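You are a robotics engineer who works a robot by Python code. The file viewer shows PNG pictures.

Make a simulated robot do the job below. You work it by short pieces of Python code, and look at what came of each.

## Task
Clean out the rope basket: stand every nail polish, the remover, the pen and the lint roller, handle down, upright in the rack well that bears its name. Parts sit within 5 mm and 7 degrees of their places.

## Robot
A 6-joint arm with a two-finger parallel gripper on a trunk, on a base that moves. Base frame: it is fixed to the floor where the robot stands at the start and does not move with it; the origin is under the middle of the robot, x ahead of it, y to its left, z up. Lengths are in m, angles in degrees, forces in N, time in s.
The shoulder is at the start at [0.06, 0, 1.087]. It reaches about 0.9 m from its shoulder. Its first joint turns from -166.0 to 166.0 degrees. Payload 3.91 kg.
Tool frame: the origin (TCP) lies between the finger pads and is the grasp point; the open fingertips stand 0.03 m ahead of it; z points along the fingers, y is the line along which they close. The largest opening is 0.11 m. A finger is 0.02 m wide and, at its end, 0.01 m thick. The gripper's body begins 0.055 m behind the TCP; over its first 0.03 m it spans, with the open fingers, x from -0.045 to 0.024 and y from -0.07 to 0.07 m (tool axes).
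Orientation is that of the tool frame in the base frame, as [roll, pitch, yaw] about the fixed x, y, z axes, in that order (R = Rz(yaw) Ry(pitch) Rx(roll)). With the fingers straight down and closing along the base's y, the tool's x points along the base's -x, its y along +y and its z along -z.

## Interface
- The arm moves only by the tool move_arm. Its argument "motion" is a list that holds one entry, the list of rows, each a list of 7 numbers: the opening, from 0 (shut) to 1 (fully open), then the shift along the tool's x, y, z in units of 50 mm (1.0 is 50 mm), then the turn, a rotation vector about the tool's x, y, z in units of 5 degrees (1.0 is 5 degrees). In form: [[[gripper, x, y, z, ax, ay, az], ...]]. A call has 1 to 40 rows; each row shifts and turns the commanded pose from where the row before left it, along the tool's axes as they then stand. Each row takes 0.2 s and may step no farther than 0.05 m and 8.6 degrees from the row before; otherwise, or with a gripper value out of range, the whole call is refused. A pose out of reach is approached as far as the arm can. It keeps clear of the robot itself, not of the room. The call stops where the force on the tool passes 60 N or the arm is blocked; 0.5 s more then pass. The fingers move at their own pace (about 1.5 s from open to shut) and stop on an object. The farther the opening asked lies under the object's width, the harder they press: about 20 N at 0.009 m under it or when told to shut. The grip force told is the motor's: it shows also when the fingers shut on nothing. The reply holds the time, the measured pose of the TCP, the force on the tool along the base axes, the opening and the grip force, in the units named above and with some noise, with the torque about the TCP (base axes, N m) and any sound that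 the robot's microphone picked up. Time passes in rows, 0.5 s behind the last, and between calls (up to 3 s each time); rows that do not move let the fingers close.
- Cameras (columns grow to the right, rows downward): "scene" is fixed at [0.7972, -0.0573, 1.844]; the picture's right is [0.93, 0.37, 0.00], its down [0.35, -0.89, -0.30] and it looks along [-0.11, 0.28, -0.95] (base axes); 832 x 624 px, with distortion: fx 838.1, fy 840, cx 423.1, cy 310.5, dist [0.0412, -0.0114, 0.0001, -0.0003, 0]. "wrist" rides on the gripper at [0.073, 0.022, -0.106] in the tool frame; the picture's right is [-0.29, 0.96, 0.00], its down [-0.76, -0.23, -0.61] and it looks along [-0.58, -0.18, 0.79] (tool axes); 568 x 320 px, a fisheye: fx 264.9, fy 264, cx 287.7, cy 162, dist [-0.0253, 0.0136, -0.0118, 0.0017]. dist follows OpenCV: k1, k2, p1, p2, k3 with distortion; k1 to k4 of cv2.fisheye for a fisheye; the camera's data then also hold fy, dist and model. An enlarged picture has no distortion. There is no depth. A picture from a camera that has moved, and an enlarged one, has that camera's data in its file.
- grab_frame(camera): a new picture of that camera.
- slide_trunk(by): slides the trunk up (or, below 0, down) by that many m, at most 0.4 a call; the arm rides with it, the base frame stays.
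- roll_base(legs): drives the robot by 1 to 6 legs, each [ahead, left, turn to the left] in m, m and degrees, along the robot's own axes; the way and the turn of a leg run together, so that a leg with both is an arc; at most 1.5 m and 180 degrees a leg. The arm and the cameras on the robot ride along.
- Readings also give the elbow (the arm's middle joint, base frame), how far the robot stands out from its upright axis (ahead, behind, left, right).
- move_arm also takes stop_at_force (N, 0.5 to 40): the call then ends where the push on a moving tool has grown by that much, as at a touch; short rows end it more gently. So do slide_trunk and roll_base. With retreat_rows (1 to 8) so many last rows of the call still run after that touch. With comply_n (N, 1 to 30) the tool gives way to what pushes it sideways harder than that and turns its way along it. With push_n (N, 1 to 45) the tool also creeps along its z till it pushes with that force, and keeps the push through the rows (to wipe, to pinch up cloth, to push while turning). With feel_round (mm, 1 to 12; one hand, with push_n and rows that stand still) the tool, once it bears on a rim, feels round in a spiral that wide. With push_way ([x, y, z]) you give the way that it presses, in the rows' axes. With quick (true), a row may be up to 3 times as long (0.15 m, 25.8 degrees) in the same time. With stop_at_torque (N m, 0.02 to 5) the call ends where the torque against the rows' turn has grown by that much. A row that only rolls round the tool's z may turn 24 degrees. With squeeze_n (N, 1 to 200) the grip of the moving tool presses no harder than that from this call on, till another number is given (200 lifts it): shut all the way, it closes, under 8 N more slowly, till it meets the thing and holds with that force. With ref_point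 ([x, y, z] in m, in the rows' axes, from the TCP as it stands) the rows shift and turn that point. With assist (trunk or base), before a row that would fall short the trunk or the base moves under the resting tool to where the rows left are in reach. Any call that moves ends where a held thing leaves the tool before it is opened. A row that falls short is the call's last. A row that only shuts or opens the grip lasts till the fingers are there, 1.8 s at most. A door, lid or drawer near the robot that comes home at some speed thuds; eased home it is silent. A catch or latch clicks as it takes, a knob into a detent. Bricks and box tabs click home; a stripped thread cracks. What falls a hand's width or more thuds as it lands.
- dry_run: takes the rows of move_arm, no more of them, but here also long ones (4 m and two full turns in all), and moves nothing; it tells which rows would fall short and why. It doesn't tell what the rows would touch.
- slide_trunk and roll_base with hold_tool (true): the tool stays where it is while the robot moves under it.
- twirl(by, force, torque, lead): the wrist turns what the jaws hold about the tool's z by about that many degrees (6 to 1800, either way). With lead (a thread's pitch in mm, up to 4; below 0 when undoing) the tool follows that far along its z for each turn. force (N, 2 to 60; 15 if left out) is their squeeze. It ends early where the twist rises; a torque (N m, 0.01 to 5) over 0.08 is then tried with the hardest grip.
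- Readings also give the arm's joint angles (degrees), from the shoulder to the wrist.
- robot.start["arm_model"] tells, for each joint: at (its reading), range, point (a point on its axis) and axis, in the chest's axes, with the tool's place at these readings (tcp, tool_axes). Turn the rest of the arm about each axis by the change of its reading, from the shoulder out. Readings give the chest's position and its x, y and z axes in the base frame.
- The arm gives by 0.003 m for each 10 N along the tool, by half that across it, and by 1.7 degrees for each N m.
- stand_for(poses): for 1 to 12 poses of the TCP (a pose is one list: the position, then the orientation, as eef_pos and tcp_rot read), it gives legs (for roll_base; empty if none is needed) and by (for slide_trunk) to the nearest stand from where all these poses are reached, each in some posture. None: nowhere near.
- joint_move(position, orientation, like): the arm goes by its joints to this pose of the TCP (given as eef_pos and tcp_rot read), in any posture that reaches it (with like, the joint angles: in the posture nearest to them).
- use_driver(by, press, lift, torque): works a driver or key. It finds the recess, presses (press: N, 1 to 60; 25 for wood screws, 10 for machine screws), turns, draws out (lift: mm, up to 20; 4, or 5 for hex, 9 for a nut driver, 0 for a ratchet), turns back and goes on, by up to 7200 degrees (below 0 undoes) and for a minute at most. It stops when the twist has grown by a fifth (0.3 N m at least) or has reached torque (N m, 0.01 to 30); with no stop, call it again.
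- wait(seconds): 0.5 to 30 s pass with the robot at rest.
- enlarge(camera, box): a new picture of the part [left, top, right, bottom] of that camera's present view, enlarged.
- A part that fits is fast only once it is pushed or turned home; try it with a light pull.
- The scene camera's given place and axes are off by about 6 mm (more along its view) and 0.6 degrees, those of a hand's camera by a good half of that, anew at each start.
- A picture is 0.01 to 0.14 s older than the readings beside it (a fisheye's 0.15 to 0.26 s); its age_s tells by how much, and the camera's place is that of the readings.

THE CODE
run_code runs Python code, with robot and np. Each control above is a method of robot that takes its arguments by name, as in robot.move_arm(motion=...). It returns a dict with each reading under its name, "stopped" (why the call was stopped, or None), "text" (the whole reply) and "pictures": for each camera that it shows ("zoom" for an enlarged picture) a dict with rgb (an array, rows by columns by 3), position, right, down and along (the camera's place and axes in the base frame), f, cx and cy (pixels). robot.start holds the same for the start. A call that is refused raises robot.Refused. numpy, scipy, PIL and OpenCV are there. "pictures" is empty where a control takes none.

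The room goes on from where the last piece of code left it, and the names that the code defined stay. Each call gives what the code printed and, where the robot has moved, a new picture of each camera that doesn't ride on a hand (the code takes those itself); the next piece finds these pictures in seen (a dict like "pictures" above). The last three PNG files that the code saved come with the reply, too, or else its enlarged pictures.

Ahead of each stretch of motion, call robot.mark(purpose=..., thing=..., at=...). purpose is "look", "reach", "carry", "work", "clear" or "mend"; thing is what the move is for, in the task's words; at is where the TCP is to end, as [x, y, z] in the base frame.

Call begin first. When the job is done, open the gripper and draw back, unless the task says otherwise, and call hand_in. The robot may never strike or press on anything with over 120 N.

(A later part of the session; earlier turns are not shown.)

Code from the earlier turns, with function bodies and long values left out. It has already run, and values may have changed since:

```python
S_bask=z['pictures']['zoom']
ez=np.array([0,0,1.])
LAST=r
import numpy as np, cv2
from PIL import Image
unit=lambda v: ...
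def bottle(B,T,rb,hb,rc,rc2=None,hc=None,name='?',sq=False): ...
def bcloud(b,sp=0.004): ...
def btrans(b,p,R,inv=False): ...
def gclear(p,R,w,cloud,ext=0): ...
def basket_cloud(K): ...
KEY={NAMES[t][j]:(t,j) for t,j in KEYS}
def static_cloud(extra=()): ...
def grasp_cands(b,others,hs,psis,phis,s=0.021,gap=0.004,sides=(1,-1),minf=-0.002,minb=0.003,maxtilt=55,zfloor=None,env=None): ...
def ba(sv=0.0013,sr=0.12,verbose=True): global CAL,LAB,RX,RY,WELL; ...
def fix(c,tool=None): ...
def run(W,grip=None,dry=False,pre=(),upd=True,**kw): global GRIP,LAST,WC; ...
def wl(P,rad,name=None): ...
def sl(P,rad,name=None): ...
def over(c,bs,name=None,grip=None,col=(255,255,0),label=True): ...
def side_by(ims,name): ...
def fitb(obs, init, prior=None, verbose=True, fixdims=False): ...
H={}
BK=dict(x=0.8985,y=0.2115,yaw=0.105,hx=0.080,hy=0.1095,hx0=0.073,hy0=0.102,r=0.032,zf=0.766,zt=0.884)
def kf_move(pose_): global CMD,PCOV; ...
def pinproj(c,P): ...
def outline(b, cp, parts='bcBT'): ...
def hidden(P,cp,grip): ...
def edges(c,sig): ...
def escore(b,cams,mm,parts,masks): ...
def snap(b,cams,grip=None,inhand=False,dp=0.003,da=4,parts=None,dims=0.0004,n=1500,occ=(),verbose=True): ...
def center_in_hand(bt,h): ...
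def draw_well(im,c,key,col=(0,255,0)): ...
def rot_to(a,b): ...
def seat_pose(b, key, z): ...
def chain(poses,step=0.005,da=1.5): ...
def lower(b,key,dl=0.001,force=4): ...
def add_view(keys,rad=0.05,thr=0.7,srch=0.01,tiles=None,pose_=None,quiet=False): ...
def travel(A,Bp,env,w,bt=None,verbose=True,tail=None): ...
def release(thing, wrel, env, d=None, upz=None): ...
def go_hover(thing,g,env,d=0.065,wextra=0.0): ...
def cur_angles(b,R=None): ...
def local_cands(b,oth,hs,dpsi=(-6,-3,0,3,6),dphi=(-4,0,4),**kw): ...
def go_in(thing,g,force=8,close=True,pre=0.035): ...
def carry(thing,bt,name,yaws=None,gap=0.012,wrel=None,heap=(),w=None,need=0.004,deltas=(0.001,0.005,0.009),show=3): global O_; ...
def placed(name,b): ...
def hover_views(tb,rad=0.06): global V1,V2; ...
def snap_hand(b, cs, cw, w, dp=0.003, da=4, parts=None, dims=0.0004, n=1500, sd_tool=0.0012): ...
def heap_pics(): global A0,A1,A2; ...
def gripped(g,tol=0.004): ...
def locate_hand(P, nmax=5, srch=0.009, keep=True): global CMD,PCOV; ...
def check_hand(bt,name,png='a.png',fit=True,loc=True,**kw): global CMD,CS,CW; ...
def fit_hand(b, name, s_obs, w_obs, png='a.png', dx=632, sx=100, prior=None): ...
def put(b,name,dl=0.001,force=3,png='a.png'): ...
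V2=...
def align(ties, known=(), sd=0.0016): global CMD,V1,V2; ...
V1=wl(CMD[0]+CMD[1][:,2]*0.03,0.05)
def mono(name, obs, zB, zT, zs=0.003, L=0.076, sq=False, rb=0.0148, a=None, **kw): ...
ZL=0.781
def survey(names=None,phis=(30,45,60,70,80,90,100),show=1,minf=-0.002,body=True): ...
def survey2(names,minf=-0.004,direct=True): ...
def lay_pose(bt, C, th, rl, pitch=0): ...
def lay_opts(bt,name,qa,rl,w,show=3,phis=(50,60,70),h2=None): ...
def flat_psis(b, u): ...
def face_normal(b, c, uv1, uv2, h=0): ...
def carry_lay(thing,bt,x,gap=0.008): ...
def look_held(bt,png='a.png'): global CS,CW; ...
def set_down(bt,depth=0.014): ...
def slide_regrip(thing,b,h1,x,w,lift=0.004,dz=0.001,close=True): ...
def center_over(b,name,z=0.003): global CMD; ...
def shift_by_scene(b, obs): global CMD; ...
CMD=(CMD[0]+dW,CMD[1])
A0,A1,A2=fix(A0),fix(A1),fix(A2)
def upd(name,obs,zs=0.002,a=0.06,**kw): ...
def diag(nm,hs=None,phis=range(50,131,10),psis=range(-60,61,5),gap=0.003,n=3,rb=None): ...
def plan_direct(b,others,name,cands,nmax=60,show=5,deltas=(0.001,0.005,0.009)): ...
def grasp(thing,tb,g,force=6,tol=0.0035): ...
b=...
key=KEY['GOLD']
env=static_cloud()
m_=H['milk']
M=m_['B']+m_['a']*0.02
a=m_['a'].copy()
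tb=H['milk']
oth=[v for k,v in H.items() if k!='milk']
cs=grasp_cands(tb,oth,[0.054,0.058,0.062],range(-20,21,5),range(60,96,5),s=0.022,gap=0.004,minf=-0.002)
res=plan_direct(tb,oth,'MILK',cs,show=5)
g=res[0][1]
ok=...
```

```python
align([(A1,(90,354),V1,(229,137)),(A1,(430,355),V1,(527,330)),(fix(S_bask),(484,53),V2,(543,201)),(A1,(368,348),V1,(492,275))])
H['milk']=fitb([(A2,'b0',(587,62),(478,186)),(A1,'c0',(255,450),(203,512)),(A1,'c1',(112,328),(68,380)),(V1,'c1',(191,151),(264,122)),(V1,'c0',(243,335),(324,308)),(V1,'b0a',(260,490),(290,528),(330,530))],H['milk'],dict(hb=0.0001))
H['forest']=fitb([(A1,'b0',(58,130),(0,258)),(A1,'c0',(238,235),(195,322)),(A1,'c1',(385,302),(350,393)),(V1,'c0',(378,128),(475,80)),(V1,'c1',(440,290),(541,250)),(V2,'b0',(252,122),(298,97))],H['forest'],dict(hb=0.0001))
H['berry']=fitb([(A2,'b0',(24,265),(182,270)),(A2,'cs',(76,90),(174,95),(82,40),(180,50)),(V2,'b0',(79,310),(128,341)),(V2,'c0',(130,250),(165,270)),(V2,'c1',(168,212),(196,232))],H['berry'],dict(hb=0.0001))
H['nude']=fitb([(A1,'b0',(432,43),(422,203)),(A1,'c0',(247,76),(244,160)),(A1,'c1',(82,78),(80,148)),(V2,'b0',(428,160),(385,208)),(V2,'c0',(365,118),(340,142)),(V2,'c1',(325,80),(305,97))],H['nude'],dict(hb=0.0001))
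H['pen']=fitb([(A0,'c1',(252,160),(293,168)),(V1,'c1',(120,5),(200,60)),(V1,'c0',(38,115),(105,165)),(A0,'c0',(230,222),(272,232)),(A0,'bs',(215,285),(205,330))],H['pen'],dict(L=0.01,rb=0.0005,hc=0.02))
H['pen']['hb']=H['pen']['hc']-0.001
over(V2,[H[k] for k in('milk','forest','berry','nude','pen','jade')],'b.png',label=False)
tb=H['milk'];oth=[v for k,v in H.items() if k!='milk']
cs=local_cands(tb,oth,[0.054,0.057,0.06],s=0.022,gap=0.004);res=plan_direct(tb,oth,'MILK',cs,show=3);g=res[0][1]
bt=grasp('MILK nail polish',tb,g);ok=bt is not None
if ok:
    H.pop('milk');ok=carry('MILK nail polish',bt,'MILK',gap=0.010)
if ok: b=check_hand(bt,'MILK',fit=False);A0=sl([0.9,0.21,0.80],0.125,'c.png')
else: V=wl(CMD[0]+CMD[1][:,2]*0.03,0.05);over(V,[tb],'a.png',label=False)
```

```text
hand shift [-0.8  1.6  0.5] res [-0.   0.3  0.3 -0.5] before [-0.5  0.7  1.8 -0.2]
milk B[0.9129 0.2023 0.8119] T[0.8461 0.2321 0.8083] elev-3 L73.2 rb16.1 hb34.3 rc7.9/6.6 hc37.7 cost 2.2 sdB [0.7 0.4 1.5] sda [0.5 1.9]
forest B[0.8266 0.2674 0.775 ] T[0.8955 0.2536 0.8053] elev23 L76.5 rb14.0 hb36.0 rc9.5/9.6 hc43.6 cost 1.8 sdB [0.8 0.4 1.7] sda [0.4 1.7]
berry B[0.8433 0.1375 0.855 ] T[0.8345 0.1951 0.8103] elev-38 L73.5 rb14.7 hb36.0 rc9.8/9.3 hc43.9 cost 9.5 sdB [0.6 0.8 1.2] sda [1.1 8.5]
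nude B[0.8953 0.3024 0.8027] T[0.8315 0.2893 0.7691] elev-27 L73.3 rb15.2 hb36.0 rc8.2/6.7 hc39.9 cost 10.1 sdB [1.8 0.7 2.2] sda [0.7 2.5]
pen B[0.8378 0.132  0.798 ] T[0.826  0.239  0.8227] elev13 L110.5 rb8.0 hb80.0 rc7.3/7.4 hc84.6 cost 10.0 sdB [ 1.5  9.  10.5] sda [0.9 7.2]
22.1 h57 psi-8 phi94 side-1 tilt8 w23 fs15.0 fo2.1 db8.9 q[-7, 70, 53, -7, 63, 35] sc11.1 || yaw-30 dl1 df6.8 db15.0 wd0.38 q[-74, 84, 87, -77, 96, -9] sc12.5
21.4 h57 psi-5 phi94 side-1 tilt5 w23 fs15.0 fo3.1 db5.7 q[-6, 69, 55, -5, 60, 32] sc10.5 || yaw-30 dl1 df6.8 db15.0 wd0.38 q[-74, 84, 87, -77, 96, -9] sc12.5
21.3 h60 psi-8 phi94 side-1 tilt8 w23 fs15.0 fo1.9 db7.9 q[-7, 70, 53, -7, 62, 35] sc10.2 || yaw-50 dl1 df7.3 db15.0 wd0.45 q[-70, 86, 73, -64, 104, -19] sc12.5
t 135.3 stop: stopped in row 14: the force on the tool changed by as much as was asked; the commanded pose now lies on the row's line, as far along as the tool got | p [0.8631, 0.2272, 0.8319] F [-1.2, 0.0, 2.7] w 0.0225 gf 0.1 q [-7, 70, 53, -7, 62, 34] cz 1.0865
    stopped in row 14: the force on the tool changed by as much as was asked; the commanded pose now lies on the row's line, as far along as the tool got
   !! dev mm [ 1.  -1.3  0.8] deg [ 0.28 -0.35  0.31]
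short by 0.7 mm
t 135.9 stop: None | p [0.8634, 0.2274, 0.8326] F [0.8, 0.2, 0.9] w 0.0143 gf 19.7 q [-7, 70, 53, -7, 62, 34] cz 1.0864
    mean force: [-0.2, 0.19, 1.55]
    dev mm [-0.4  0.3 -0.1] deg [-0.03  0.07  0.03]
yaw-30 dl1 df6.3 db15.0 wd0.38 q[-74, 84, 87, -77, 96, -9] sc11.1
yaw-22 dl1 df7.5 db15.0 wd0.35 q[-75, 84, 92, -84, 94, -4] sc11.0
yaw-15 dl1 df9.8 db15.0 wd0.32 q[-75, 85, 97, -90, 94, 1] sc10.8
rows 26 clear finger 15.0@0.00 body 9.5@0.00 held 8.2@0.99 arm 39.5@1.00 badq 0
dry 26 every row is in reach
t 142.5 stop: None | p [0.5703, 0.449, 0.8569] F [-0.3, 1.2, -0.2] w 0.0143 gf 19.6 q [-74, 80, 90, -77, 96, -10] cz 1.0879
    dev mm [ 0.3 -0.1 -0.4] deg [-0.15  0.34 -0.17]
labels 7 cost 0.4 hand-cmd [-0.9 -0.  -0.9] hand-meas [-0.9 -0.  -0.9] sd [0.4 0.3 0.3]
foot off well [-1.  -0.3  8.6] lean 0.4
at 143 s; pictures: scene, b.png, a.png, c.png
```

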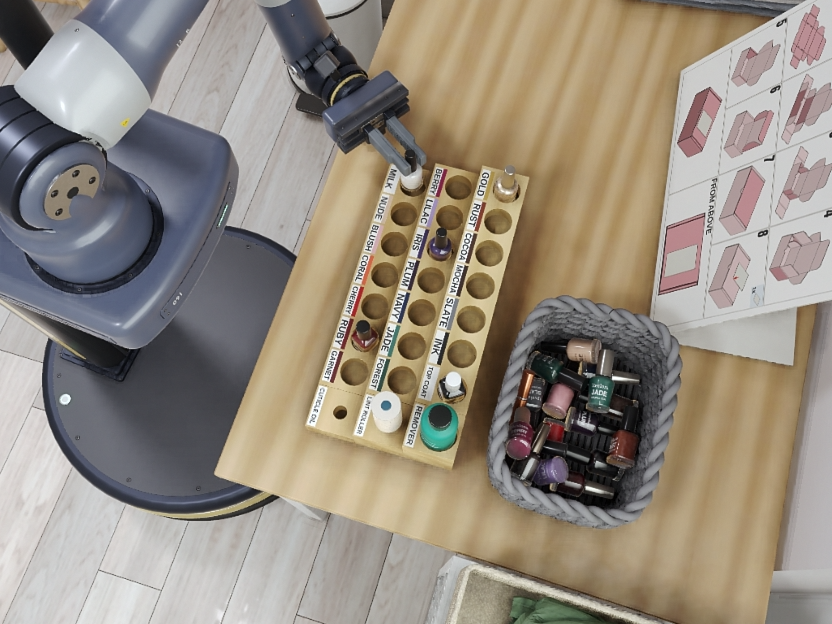

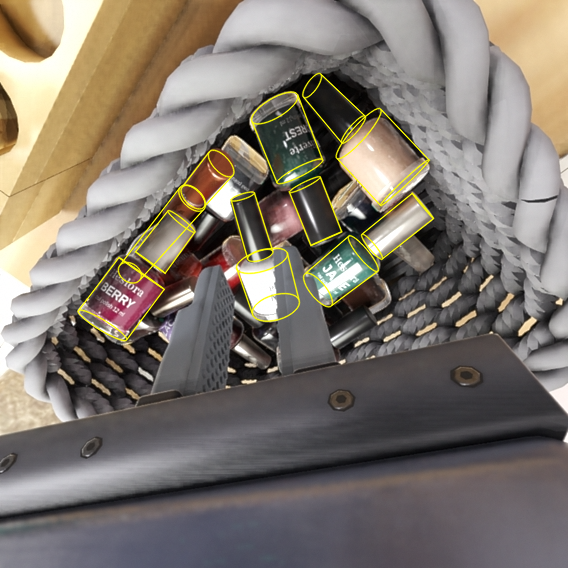

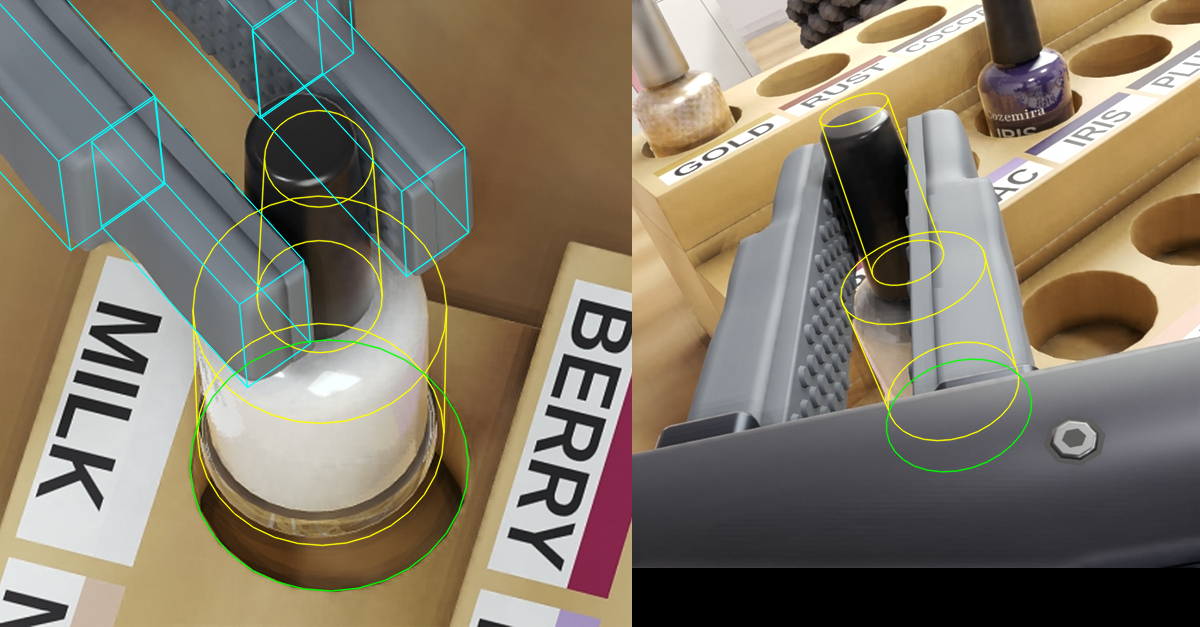

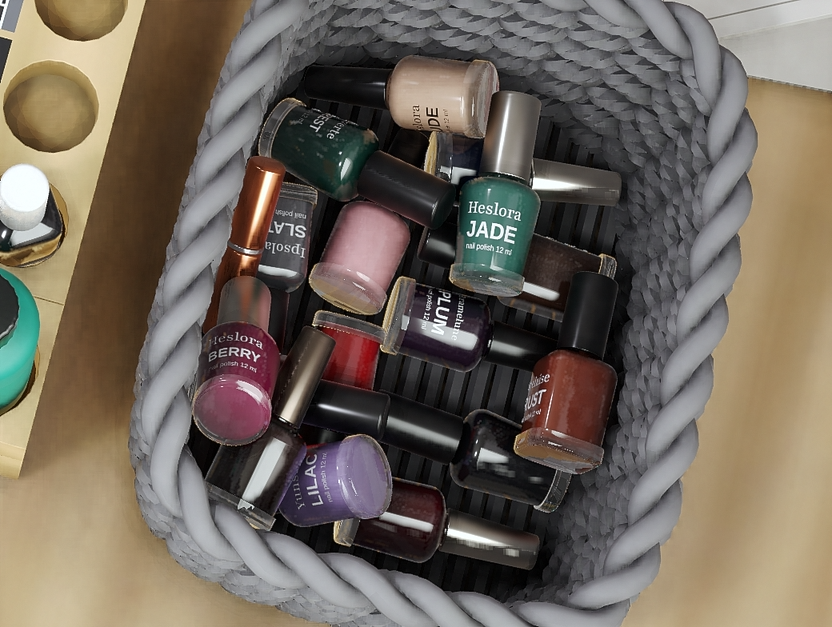

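```python
b=fit_hand(b,'MILK',[('b0a',(201,440),(225,500),(315,538),(400,505),(437,432)),('c1a',(246,145),(300,92),(355,140))],[('c1',(822,131),(889,115)),('c0a',(880,296),(903,301)),('cs',(845,215)),('bs',(866,365),(880,395))],png='a.png')
ok,bt=put(b,'MILK',dl=0.0005,png=None)
heap_pics()
upd('nude',[(A0,'b0',(478,60),(470,138)),(A0,'c0',(390,69),(388,111)),(A0,'c1',(308,66),(306,97))],0.004,0.15)
SV=survey2(['jade','forest','nude','mocha','plum'])
```

```text
milk B[0.5879 0.4386 0.8003] T[0.5857 0.4399 0.874 ] elev88 L73.7 rb15.6 hb34.3 rc8.2/6.6 hc37.5 cost 2.2 sdB [0.4 0.4 1.4] sda [0.5 0.4]
foot off well [-1.7  0.6  7.2] lean 2.0
t 145.0 stop: stopped in row 8: the force on the tool changed by as much as was asked; the commanded pose now lies on the row's line, as far along as the tool got | p [0.573, 0.4483, 0.832] F [0.6, 1.1, 4.2] w 0.0143 gf 20.0 q [-73, 83, 88, -78, 94, -9] cz 1.0879
    stopped in row 8: the force on the tool changed by as much as was asked; the commanded pose now lies on the row's line, as far along as the tool got
   !! dev mm [ 1.3 -0.1  0.7] deg [-0.29 -0.32 -0.07]
foot [  1.6  -0.4 -17.7]
nude B[0.8942 0.2995 0.8034] T[0.8311 0.2936 0.7667] elev-30 L73.3 rb15.6 hb36.0 rc8.5/6.4 hc36.8 cost 0.6 sdB [1.  1.5 4.2] sda [1.  2.8]
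== jade elev 2
   cap 6 h54 psi10 phi110 side1 tilt24 w24 fs15.0 fo-3.9 db13.1 q[-1, 73, 50, 29, 54, -116] sc3.9 | minphi h54 psi10 phi110 side1 tilt24 w24 fs15.0 fo-3.9 db13.1 q[-1, 73, 50, 29, 54, -116] sc3.9
   body 58 h8 psi10 phi90 side1 tilt10 w33 fs15.0 fo-0.7 db15.0 q[-4, 70, 52, 4, 48, -98] sc8.2 | minphi h14 psi10 phi60 side-1 tilt30 w33 fs15.0 fo-2.7 db4.9 q[-16, 74, 50, -36, 56, 119] sc2.3
   direct no direct plan of 56
== forest elev 23
   cap 27 h68 psi0 phi50 side1 tilt17 w25 fs15.0 fo-1.9 db10.0 q[-5, 85, 23, 5, 88, 15] sc6.5 | minphi h68 psi0 phi50 side1 tilt17 w25 fs15.0 fo-1.9 db10.0 q[-5, 85, 23, 5, 88, 15] sc6.5
   direct 15.4 h68 psi0 phi50 side1 tilt17 w25 fs15.0 fo-1.9 db10.0 q[-5, 85, 23, 5, 88, 15] sc6.5 || yaw-90 dl1 df11.8 db14.6 wd0.43 q[-22, 55, 94, -51, 66, 149] sc12.5
== nude elev -30
== mocha elev -3
   cap 6 h65 psi-20 phi90 side1 tilt20 w20 fs15.0 fo-3.8 db15.0 q[1, 80, 29, -1, 91, -84] sc4.1 | minphi h65 psi-20 phi90 side1 tilt20 w20 fs15.0 fo-3.8 db15.0 q[1, 80, 29, -1, 91, -84] sc4.1
   direct 7.4 h65 psi-20 phi90 side-1 tilt20 w20 fs15.0 fo-3.8 db15.0 q[1, 80, 29, -1, 91, 96] sc4.1 || yaw50 dl9 df15.0 db7.9 wd0.30 q[8, 71, 109, 122, 90, 0] sc7.0
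== plum elev -0
   body 2 h8 psi0 phi90 side1 tilt0 w36 fs15.0 fo-2.9 db8.2 q[-3, 76, 45, 0, 59, -6] sc5.3 | minphi h8 psi0 phi90 side1 tilt0 w36 fs15.0 fo-2.9 db8.2 q[-3, 76, 45, 0, 59, -6] sc5.3
   direct no direct plan of 2
at 145 s; pictures: scene, a.png, b.png, c.png
```

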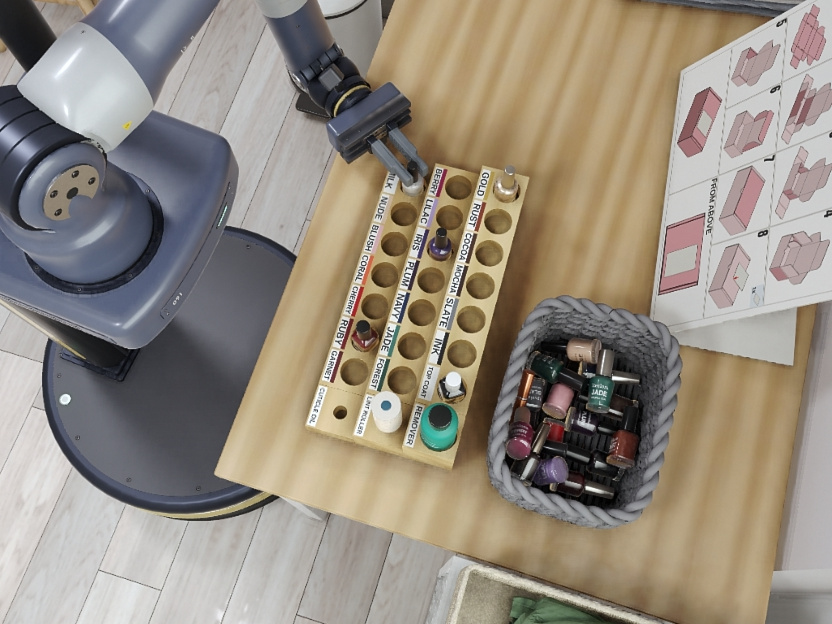

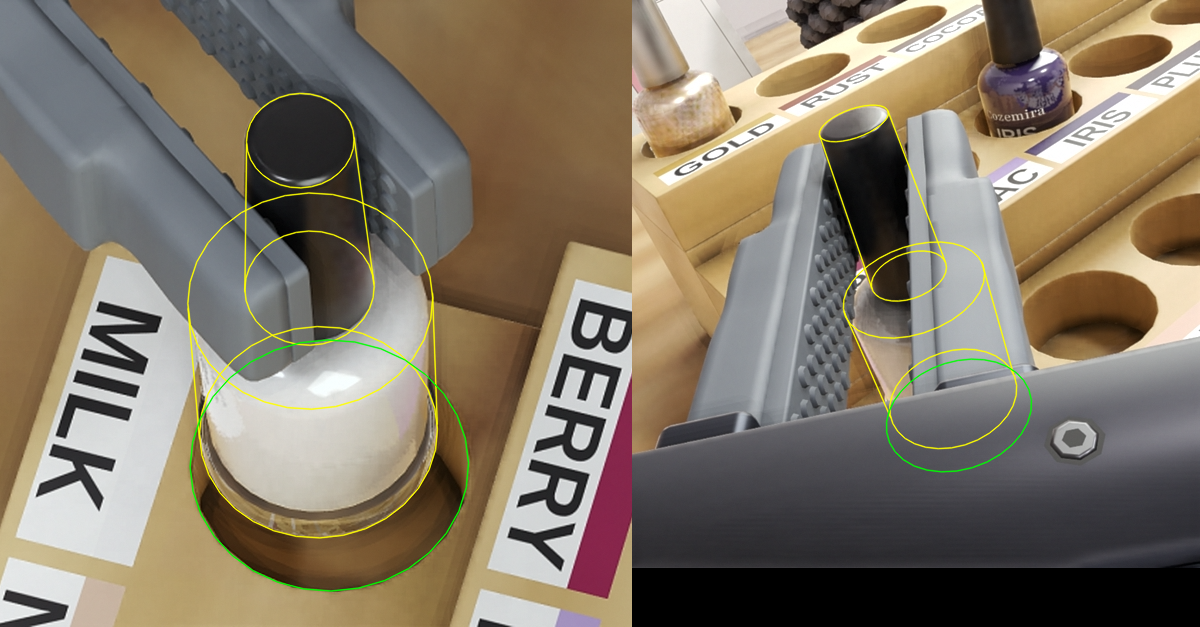

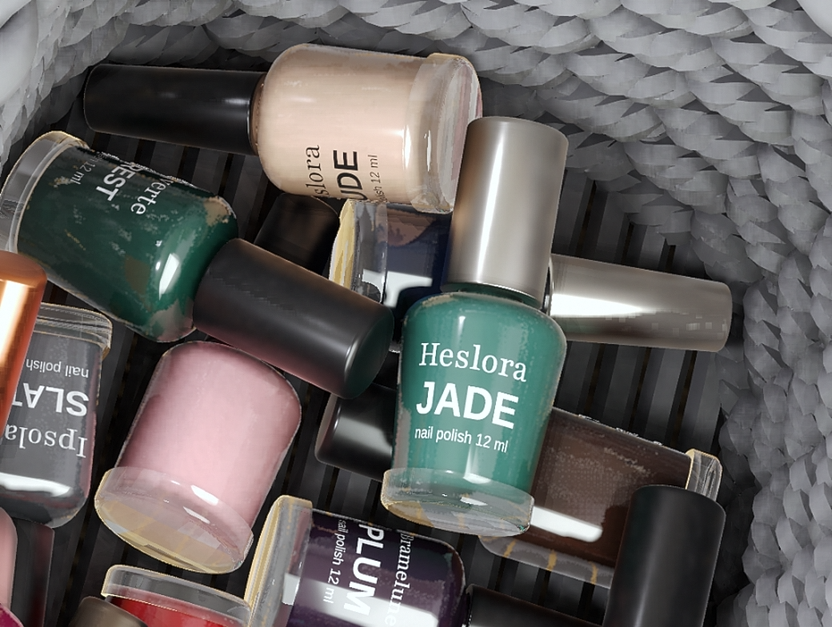

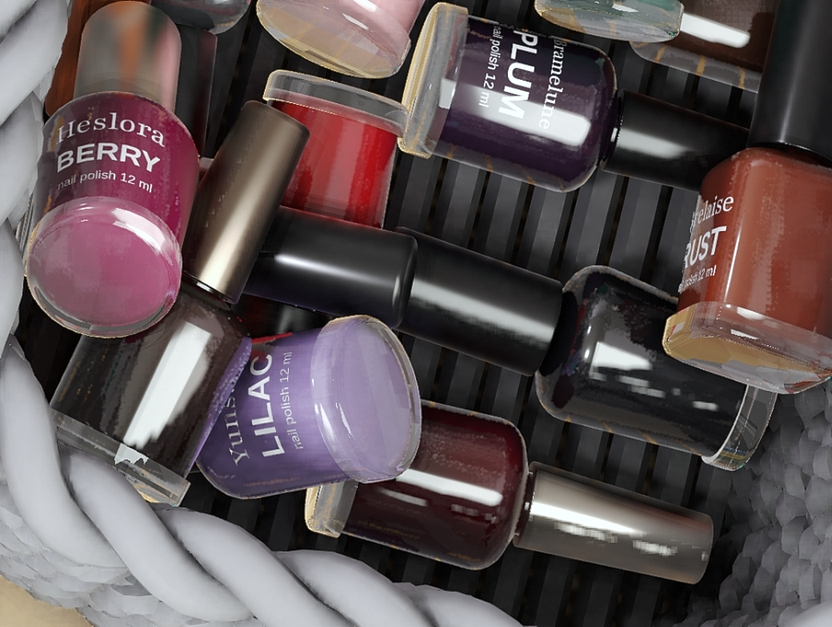

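```python
DEPTH=lambda k:0.018 if k[1]<7 else [0.0226,0.0382,0.026][k[0]]
def put(b,name,dl=0.0005,force=3,png=None):
    bt=btrans(b,*CMD,inv=True);key=KEY[name];ok=lower(b,key,dl=dl,force=force)
    b2=btrans(bt,*CMD);d=b2['B']-WELL[key];print('foot',np.round(d*1e3,1))
    ok=ok or d[2]<dl-DEPTH(key)+0.004
    if ok: placed(name,b2)
    if png or not ok: Image.fromarray(sl(WELL[key]+ez*0.025,0.045)['rgb']).resize((555,418)).save(png or 'a.png')
    return ok,bt
placed('MILK',btrans(bt,*CMD))
BK['zf']=0.763;ZL=0.7785
H['plum']=mono('plum',[(A2,'b0',(423,78)),(A2,'c0',(624,90),(606,172)),(A2,'cs',(735,124),(700,190)),(A2,'c1',(795,172))],ZL,ZL,zs=0.001,a=0.02,sq=True)
H['blush']=mono('blush',[(A1,'b0',(97,492),(250,545)),(A1,'bs',(298,425),(158,368)),(A1,'c1',(305,215))],ZL+0.004,0.772,zs=0.002,a=0.1)
H['navy']=mono('navy',[(A1,'b0',(345,265)),(A1,'c0',(556,255),(548,333)),(A1,'c1',(730,286),(724,351))],ZL,ZL,zs=0.001,a=0.02)
H['cocoa']=mono('cocoa',[(A1,'b0',(700,520)),(A1,'c1',(332,390),(320,458))],ZL,ZL,zs=0.001,a=0.02,sq=True)
H['slate']=mono('slate',[(A1,'b0',(45,318)),(A1,'bs',(100,400),(88,490)),(A2,'c1',(150,215))],ZL,ZL,zs=0.001,a=0.02)
H['ink']=mono('ink',[(A2,'b0',(752,400)),(A2,'c0',(565,282),(530,376)),(A2,'c1',(385,280))],ZL,ZL,zs=0.001,a=0.02,sq=True)
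H['garnet']=mono('garnet',[(A2,'b0',(325,462)),(A2,'c0',(533,462),(515,548)),(A2,'c1',(714,516),(696,585))],ZL,ZL,zs=0.001,a=0.02,sq=True)
H['cherry']=mono('cherry',[(A2,'b0',(266,78),(408,118)),(A2,'bs',(286,200),(385,222)),(A2,'c1',(250,440))],ZL,ZL,zs=0.001,a=0.02)
H['nude']=fitb([(A1,'b0',(452,54),(437,213)),(A1,'c0',(253,73),(248,155)),(A1,'c1',(92,65),(88,131))],H['nude'],dict(z=(0.792,0.003),hb=0.0001,L=0.001))
upd('forest',[(A1,'b0',(58,132),(0,260)),(A1,'c0',(238,240),(193,327)),(A1,'c1',(385,306),(350,398))],0.001,0.03)
for v in H.values():
    if v['name']!='pen': v['hb']=min(v['hb'],0.036)
tb=H['forest'];oth=[v for k,v in H.items() if k!='forest']
cs=grasp_cands(tb,oth,[0.062,0.065,0.068],range(-20,21,5),range(45,76,5),s=0.0235,gap=0.0035,minf=-0.002);res=plan_direct(tb,oth,'FOREST',cs,show=5)
g=res[0][1]
ok=release('MILK nail polish',0.023,static_cloud())
if ok: ok=go_hover('FOREST nail polish',g,static_cloud(list(H.values())),d=0.065)
if ok: hover_views(tb,0.05)
```

```text
plum B[0.8937 0.211  0.7785] T[0.9689 0.2199 0.7784] elev-0 L75.7 rb14.8 hb38.0 rc8.3/6.5 hc39.5 cost 1.8 sdB [0.8 0.6 1.1] sda [0.6 1.1]
blush B[0.8733 0.2134 0.7842] T[0.8793 0.2865 0.7664] elev-14 L75.5 rb14.9 hb38.0 rc8.5/8.0 hc41.0 cost 2.0 sdB [0.5 1.  2.3] sda [0.6 3.1]
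navy B[0.8888 0.2757 0.7785] T[0.9625 0.2932 0.7785] elev-0 L75.8 rb14.8 hb38.0 rc7.8/6.5 hc41.1 cost 0.6 sdB [0.8 0.6 1.1] sda [0.6 1.1]
cocoa B[0.9696 0.2526 0.7785] T[0.8952 0.2438 0.7785] elev0 L74.9 rb14.8 hb38.0 rc8.5/6.8 hc41.0 cost 0.5 sdB [0.9 0.6 1.1] sda [0.6 1.1]
slate B[0.837  0.2432 0.7786] T[0.852  0.1656 0.7784] elev-0 L79.0 rb13.2 hb38.0 rc8.5/8.0 hc41.0 cost 1.6 sdB [0.5 1.1 1.1] sda [0.5 1.2]
ink B[0.9744 0.1746 0.7785] T[0.8994 0.1704 0.7785] elev0 L75.1 rb14.8 hb38.0 rc9.8/8.0 hc41.8 cost 1.2 sdB [0.9 0.6 1.1] sda [0.6 1.1]
garnet B[0.8998 0.1322 0.7785] T[0.9745 0.1434 0.7784] elev-0 L75.5 rb14.8 hb38.0 rc8.5/6.9 hc39.6 cost 0.9 sdB [0.8 0.5 1.1] sda [0.5 1.1]
cherry B[0.8799 0.2016 0.7785] T[0.8854 0.1303 0.7786] elev0 L71.6 rb14.3 hb38.0 rc8.5/8.0 hc41.0 cost 24.4 sdB [0.7 1.1 1.1] sda [0.7 1.1]
nude B[0.8967 0.3016 0.7996] T[0.8309 0.2928 0.7689] elev-25 L73.2 rb15.6 hb36.0 rc8.2/6.7 hc39.3 cost 0.2 sdB [1.  1.3 3.3] sda [1.4 3.7]
forest B[0.8262 0.2669 0.7752] T[0.8956 0.2527 0.805 ] elev23 L76.8 rb14.0 hb36.0 rc9.6/9.4 hc43.2 cost 0.3 sdB [0.8 0.6 1.1] sda [0.7 1.5]
17.9 h68 psi0 phi55 side1 tilt12 w26 fs15.0 fo0.2 db9.2 q[-6, 80, 32, 4, 80, 16] sc9.2 || yaw-60 dl1 df13.8 db15.0 wd0.34 q[-26, 53, 111, -83, 55, 160] sc12.5
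17.7 h68 psi-5 phi55 side1 tilt13 w26 fs15.0 fo0.3 db15.0 q[-4, 79, 34, 7, 78, 11] sc9.2 || yaw-60 dl1 df13.8 db15.0 wd0.34 q[-26, 53, 111, -83, 55, 160] sc12.5
17.4 h68 psi-5 phi60 side1 tilt8 w26 fs15.0 fo-0.1 db13.9 q[-5, 76, 42, 7, 69, 11] sc8.9 || yaw-60 dl1 df13.7 db14.7 wd0.34 q[-28, 56, 110, -84, 60, 163] sc12.5
17.2 h68 psi-5 phi50 side1 tilt18 w26 fs15.0 fo-0.3 db14.7 q[-4, 84, 24, 8, 87, 11] sc8.5 || yaw-90 dl1 df13.7 db15.0 wd0.43 q[-22, 55, 94, -51, 66, 148] sc12.5
17.2 h68 psi0 phi60 side1 tilt7 w26 fs15.0 fo0.8 db7.0 q[-6, 76, 40, 2, 71, 16] sc8.6 || yaw-60 dl1 df13.7 db14.7 wd0.34 q[-28, 56, 110, -84, 60, 163] sc12.5
draw back (0.0, 0.045) [ 4.1  4.3  4.6 10.5 15. ]
t 147.0 stop: None | p [0.5731, 0.447, 0.8788] F [-0.4, 0.0, 0.0] w 0.0227 gf 0.0 q [-73, 75, 93, -78, 94, -11] cz 1.0879
    dev mm [-0.7 -1.   2. ] deg [0.37 0.25 0.1 ]
rows 23 clear finger 14.0@0.75 body 15.0@0.00 held 15.0@0.00 arm 54.9@0.00 badq 0
dry 23 every row is in reach
t 152.9 stop: None | p [0.9063, 0.2541, 0.8863] F [0.1, 0.6, -0.2] w 0.0255 gf 0.0 q [-6, 77, 27, 4, 88, 16] cz 1.0861
    dev mm [ 0.2  3.5 -1.8] deg [0.32 0.08 0.37]
at 153 s; pictures: scene, a.png
```

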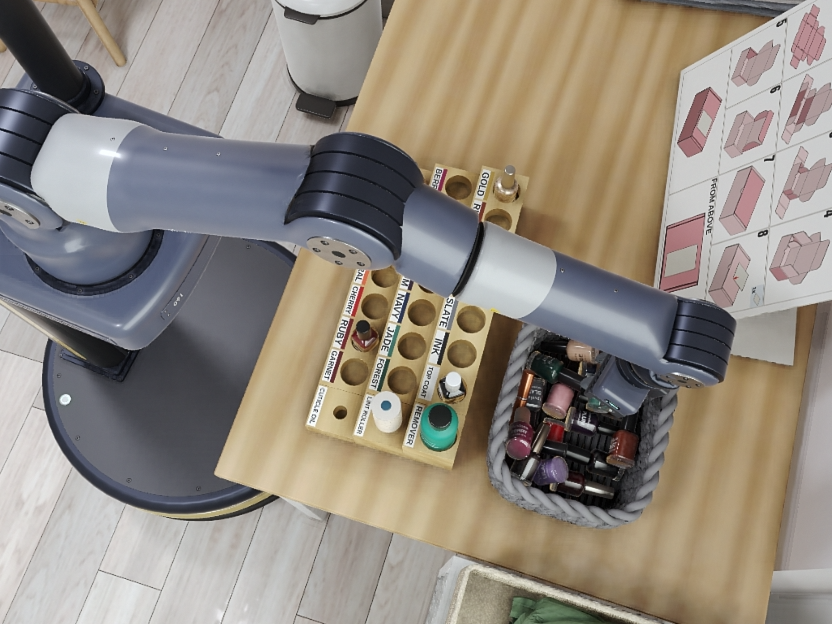

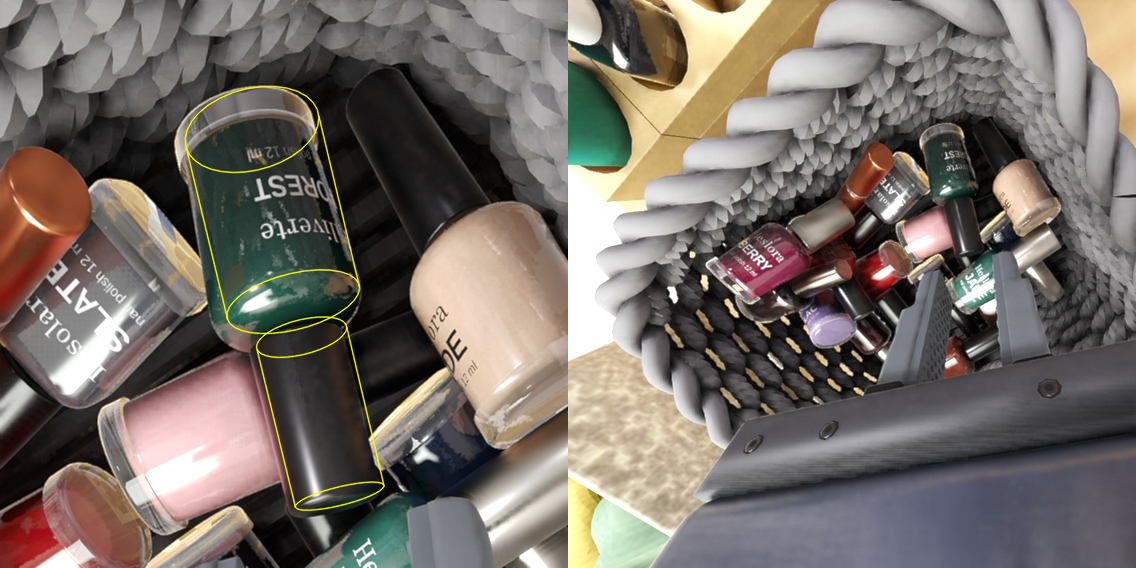

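```python
align([(A1,(105,192),V1,(264,188)),(A1,(345,160),V1,(457,347)),(fix(S_bask),(484,53),V2,(558,195)),(A1,(78,405),V1,(103,352))])
H['forest']=fitb([(A1,'b0',(58,132),(0,260)),(A1,'c0',(238,240),(193,327)),(A1,'c1',(385,306),(350,398)),(V1,'c0',(250,346),(346,320)),(V1,'c1',(288,510),(380,492)),(V1,'b0',(175,150),(316,112))],H['forest'],dict(hb=0.0001))
H['nude']=fitb([(A1,'b0',(452,54),(437,213)),(A1,'c0',(253,73),(248,155)),(A1,'c1',(92,65),(88,131)),(V1,'c1',(348,105),(402,70)),(V1,'c0',(418,255),(490,203)),(V2,'b0',(452,232),(492,203))],H['nude'],dict(hb=0.0001))
H['blush']=fitb([(A1,'b0',(97,492),(250,545)),(A1,'bs',(298,425),(158,368)),(V1,'b0',(108,402),(165,533)),(V1,'bs',(230,352),(265,490)),(V1,'cs',(380,322),(400,385))],H['blush'],dict(hb=0.0001,L=0.001))
H['mocha']=fitb([(A2,'b0',(115,462)),(A2,'c0',(186,275),(238,303)),(A2,'c1',(247,103),(310,130)),(V2,'c1',(271,261),(283,279)),(V2,'cs',(235,276),(240,296))],H['mocha'],dict(hb=0.0001,L=0.002))
H['lilac']=fitb([(A2,'b0',(360,315),(368,482)),(A2,'bs',(255,342),(240,497)),(V2,'b0',(272,327))],H['lilac'],dict(L=0.001,hb=0.0001))
tb=H['forest'];oth=[v for k,v in H.items() if k!='forest']
cs=local_cands(tb,oth,[0.064,0.067],s=0.0235,gap=0.0035);res=plan_direct(tb,oth,'FOREST',cs,show=3);g=res[0][1]
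bt=grasp('FOREST nail polish',tb,g);ok=bt is not None
if ok:
    H.pop('forest');ok=carry('FOREST nail polish',bt,'FOREST',gap=0.010)
if ok: b=check_hand(bt,'FOREST',fit=False);heap_pics()
else: V=wl(CMD[0]+CMD[1][:,2]*0.03,0.05);over(V,[tb],'a.png',label=False)
```

```text
hand shift [-0.4  1.7  0.5] res [ 1.  -0.2  0.4 -0.8] before [-0.  -0.5  1.8 -1.5]
forest B[0.8256 0.2673 0.7747] T[0.8959 0.253  0.8042] elev22 L77.6 rb14.5 hb36.0 rc9.9/9.6 hc43.0 cost 5.8 sdB [0.8 0.4 1.6] sda [0.4 1.6]
nude B[0.8977 0.3033 0.7949] T[0.8303 0.2941 0.7649] elev-24 L74.4 rb15.5 hb36.0 rc8.5/6.5 hc40.1 cost 4.2 sdB [0.8 0.6 2.4] sda [1.  3.4]
blush B[0.873  0.2129 0.7871] T[0.8793 0.2793 0.7517] elev-28 L75.5 rb15.3 hb36.0 rc8.3/7.5 hc41.0 cost 3.5 sdB [0.4 0.7 2.2] sda [ 1.  11.8]
mocha B[0.8586 0.1082 0.8342] T[0.8665 0.1821 0.8269] elev-6 L74.6 rb15.0 hb36.0 rc5.8/6.4 hc38.1 cost 5.8 sdB [0.8 1.3 8.5] sda [0.7 6.6]
lilac B[0.9003 0.1408 0.8107] T[0.8933 0.1453 0.7372] elev-84 L74.0 rb15.4 hb36.0 rc8.5/8.5 hc42.0 cost 0.7 sdB [0.4 0.5 1.4] sda [1.  6.2]
18.8 h67 psi-3 phi59 side1 tilt9 w27 fs15.0 fo0.8 db10.7 q[-5, 76, 40, 5, 71, 13] sc9.5 || yaw-60 dl1 df12.7 db15.0 wd0.34 q[-28, 55, 110, -84, 60, 163] sc12.5
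18.4 h67 psi-6 phi55 side1 tilt13 w27 fs15.0 fo0.6 db15.0 q[-4, 79, 34, 8, 77, 9] sc9.0 || yaw-60 dl1 df12.7 db15.0 wd0.34 q[-26, 53, 111, -83, 56, 160] sc12.5
18.3 h67 psi-3 phi55 side1 tilt13 w27 fs15.0 fo0.2 db12.6 q[-5, 80, 33, 6, 78, 12] sc8.9 || yaw-60 dl1 df12.7 db15.0 wd0.34 q[-26, 53, 111, -83, 56, 160] sc12.5
t 156.3 stop: stopped in row 14: the force on the tool changed by as much as was asked; the commanded pose now lies on the row's line, as far along as the tool got | p [0.8902, 0.2499, 0.8299] F [-0.5, 0.1, -0.5] w 0.0267 gf 0.1 q [-5, 76, 40, 5, 72, 13] cz 1.086
    stopped in row 14: the force on the tool changed by as much as was asked; the commanded pose now lies on the row's line, as far along as the tool got
   !! dev mm [ 1.3 -3.   6.2] deg [-0.26  0.28 -0.35]
short by 6.6 mm
at 156 s; pictures: scene, a.png
```

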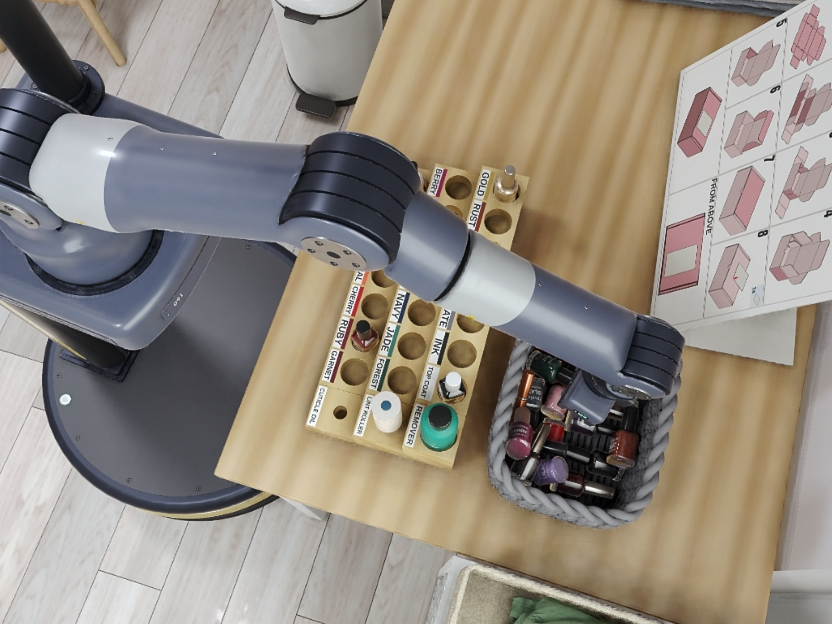

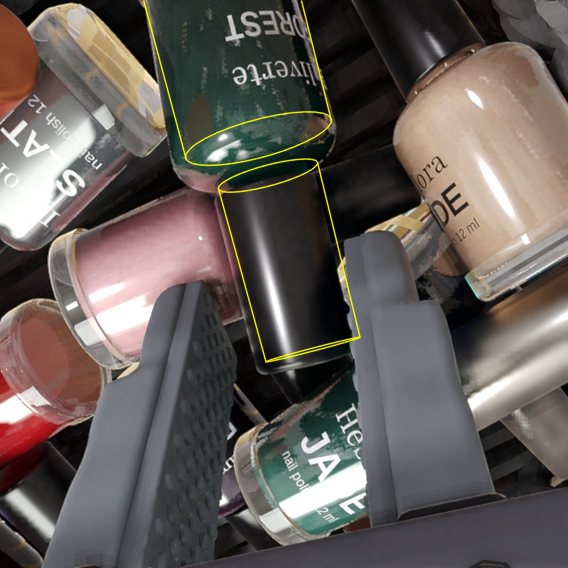

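```python
H['lilac']=bottle([0.9005,0.1400,0.8125],[0.8543,0.1179,0.763],0.0148,0.036,0.0085,name='lilac')
def who(P,w,skip):
    d={k:round(gclear(*P,w,bcloud(v).astype('f4'))[0]*1e3,1) for k,v in H.items() if k!=skip};return {k:v for k,v in d.items() if v<8},np.round(np.array(gclear(*P,w,basket_cloud(BK)))*1e3,1)
print(LAST['torque'],who(CMD,0.0267,'forest'))
for dh in(0,-0.003,-0.006,-0.009):
    P=(CMD[0]+tb['a']*dh+CMD[1][:,2]*0.005,CMD[1]);print(dh,who(P,0.0267,'forest'))
bt=btrans(tb,*CMD,inv=True);print(bt['B']+bt['a']*0.067,bt['B']+bt['a']*0.058)
```

```text
[-0.01, -0.01, 0.0] ({'jade': 1.1, 'navy': 6.9, 'blush': 4.5}, array([15., 15.]))
0 ({'jade': 1.1, 'plum': 7.3, 'navy': 2.2, 'blush': 1.1}, array([15. , 13.4]))
-0.003 ({'jade': 3.7, 'navy': 0.7, 'blush': -0.4}, array([15. , 12.4]))
-0.006 ({'jade': 6.3, 'navy': -0.5, 'blush': -1.8}, array([15. , 11.7]))
-0.009 ({'nude': 7.9, 'navy': -1.6, 'blush': -1.8}, array([15. , 10.4]))
[0.0008 0.0025 0.03  ] [0.0085 0.0025 0.0347]
at 156 s; pictures: none, as the robot has not moved
```

```python
robot.mark(purpose='reach',thing='FOREST nail polish',at=g['p'].tolist())
P=(CMD[0]-tb['a']*0.003+CMD[1][:,1]*0.0015,CMD[1]);P2_=(P[0]+CMD[1][:,2]*0.0045,CMD[1])
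ok=run(chain([P,P2_],0.003),stop_at_force=6,upd=False)
bt=btrans(tb,*CMD,inv=True);print(bt['B']+bt['a']*0.064)
if (bt['B']+bt['a']*0.064)[2]<0.0285:
    run([CMD],0.0,upd=False);ok=gripped(g)
    V=wl(CMD[0]+CMD[1][:,2]*0.03,0.05);over(V,[tb],'a.png',label=False)
```

```text
t 157.8 stop: stopped in row 4: the force on the tool changed by as much as was asked; the commanded pose now lies on the row's line, as far along as the tool got | p [0.8884, 0.2524, 0.8292] F [-0.1, 0.7, 1.1] w 0.0266 gf 0.0 q [-5, 76, 40, 5, 72, 13] cz 1.086
    stopped in row 4: the force on the tool changed by as much as was asked; the commanded pose now lies on the row's line, as far along as the tool got
   !! dev mm [ 0.8 -1.   4.6] deg [-0.04 -0.09 -0.08]
[0.0011 0.0016 0.0302]
at 158 s; pictures: scene
```

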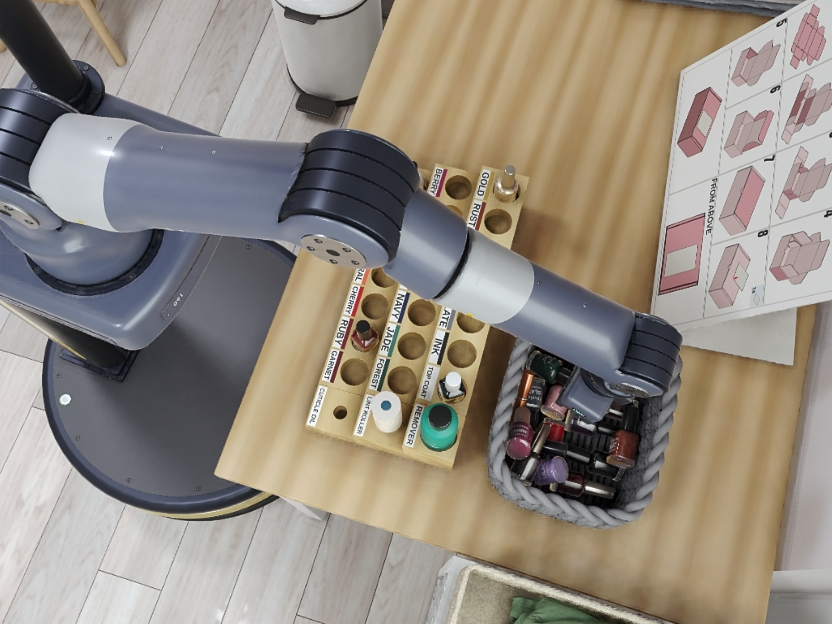

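```python
V3=wl(CMD[0]+CMD[1][:,2]*0.03,0.034);print(LAST['torque'])
side_by([V3['rgb'],over(V3,[tb,H['navy'],H['blush']],grip=CMD+(0.0266,),label=False)],'a.png')
Image.fromarray(over(V1,[tb,H['navy'],H['blush']],label=False)).save('b.png')
```

```text
[0.01, 0.01, -0.02]
at 158 s; pictures: a.png, b.png
```

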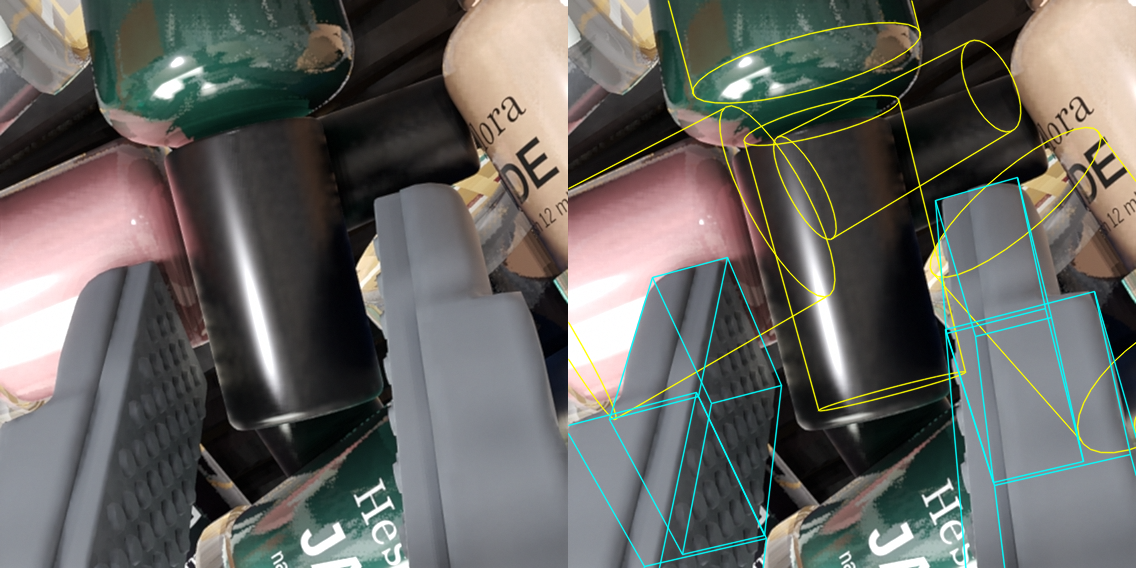

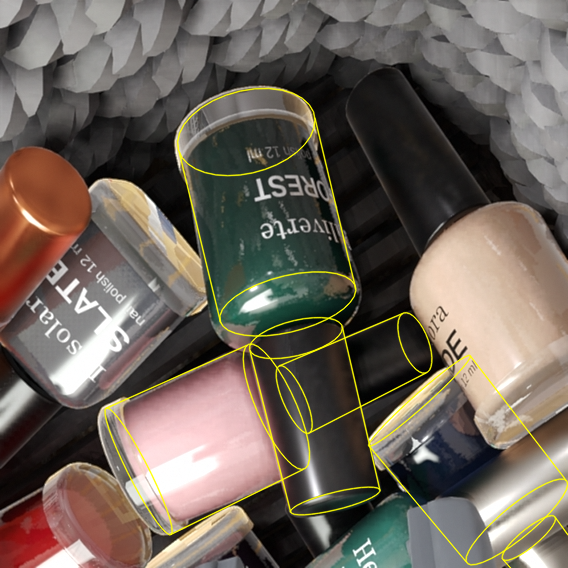

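```python
f3=fitb([(A1,'b0',(58,132),(0,260)),(A1,'c0',(238,240),(193,327)),(A1,'c1',(385,306),(350,398)),(V3,'c0',(167,150),(324,120)),(V3,'c1',(228,425),(384,390))],tb,dict(hb=0.0001))
bt=btrans(f3,*CMD,inv=True);print(bt['B']+bt['a']*0.064)
run([CMD],0.0,upd=False);ok=gripped(g)
if ok:
    bt=center_in_hand(bt,0.068);H.pop('forest');ok=carry('FOREST nail polish',bt,'FOREST',gap=0.012)
if ok: b=check_hand(bt,'FOREST',fit=False);heap_pics()
```

```text
forest B[0.8261 0.2671 0.7747] T[0.8949 0.2512 0.81  ] elev27 L78.9 rb14.0 hb36.0 rc9.6/9.6 hc44.5 cost 1.1 sdB [0.9 0.9 3.2] sda [0.8 2.6]
[0.0032 0.0003 0.0261]
t 158.4 stop: None | p [0.8881, 0.2529, 0.8295] F [0.8, 1.0, 1.7] w 0.0185 gf 19.7 q [-5, 75, 41, 5, 71, 13] cz 1.0861
    mean force: [0.64, 0.04, 0.73]
    dev mm [-0.   0.5  0.2] deg [ 0.07 -0.12  0.38]
yaw-60 dl1 df13.7 db15.0 wd0.34 q[-26, 53, 111, -82, 55, 160] sc9.6
yaw-90 dl1 df13.8 db9.7 wd0.43 q[-24, 58, 92, -53, 71, 151] sc9.6
yaw-98 dl1 df13.5 db9.7 wd0.46 q[-22, 59, 88, -48, 75, 150] sc9.5
rows 19 clear finger 15.0@0.00 body 13.8@0.00 held 4.2@0.00 arm 101.1@0.00 badq 0
dry 19 every row is in reach
t 163.3 stop: None | p [0.6709, 0.1866, 0.9123] F [0.4, 0.9, -0.8] w 0.0183 gf 20.1 q [-26, 47, 112, -80, 56, 155] cz 1.0876
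    dev mm [-0.3 -1.3 -1.2] deg [ 0.21 -0.23  0.11]
labels 5 cost 0.4 hand-cmd [-0.   0.9  1.1] hand-meas [0.  1.  1.2] sd [0.2 0.4 0.3]
foot off well [ 0.   0.1 12. ] lean 0.3
at 163 s; pictures: scene, a.png, b.png, c.png
```

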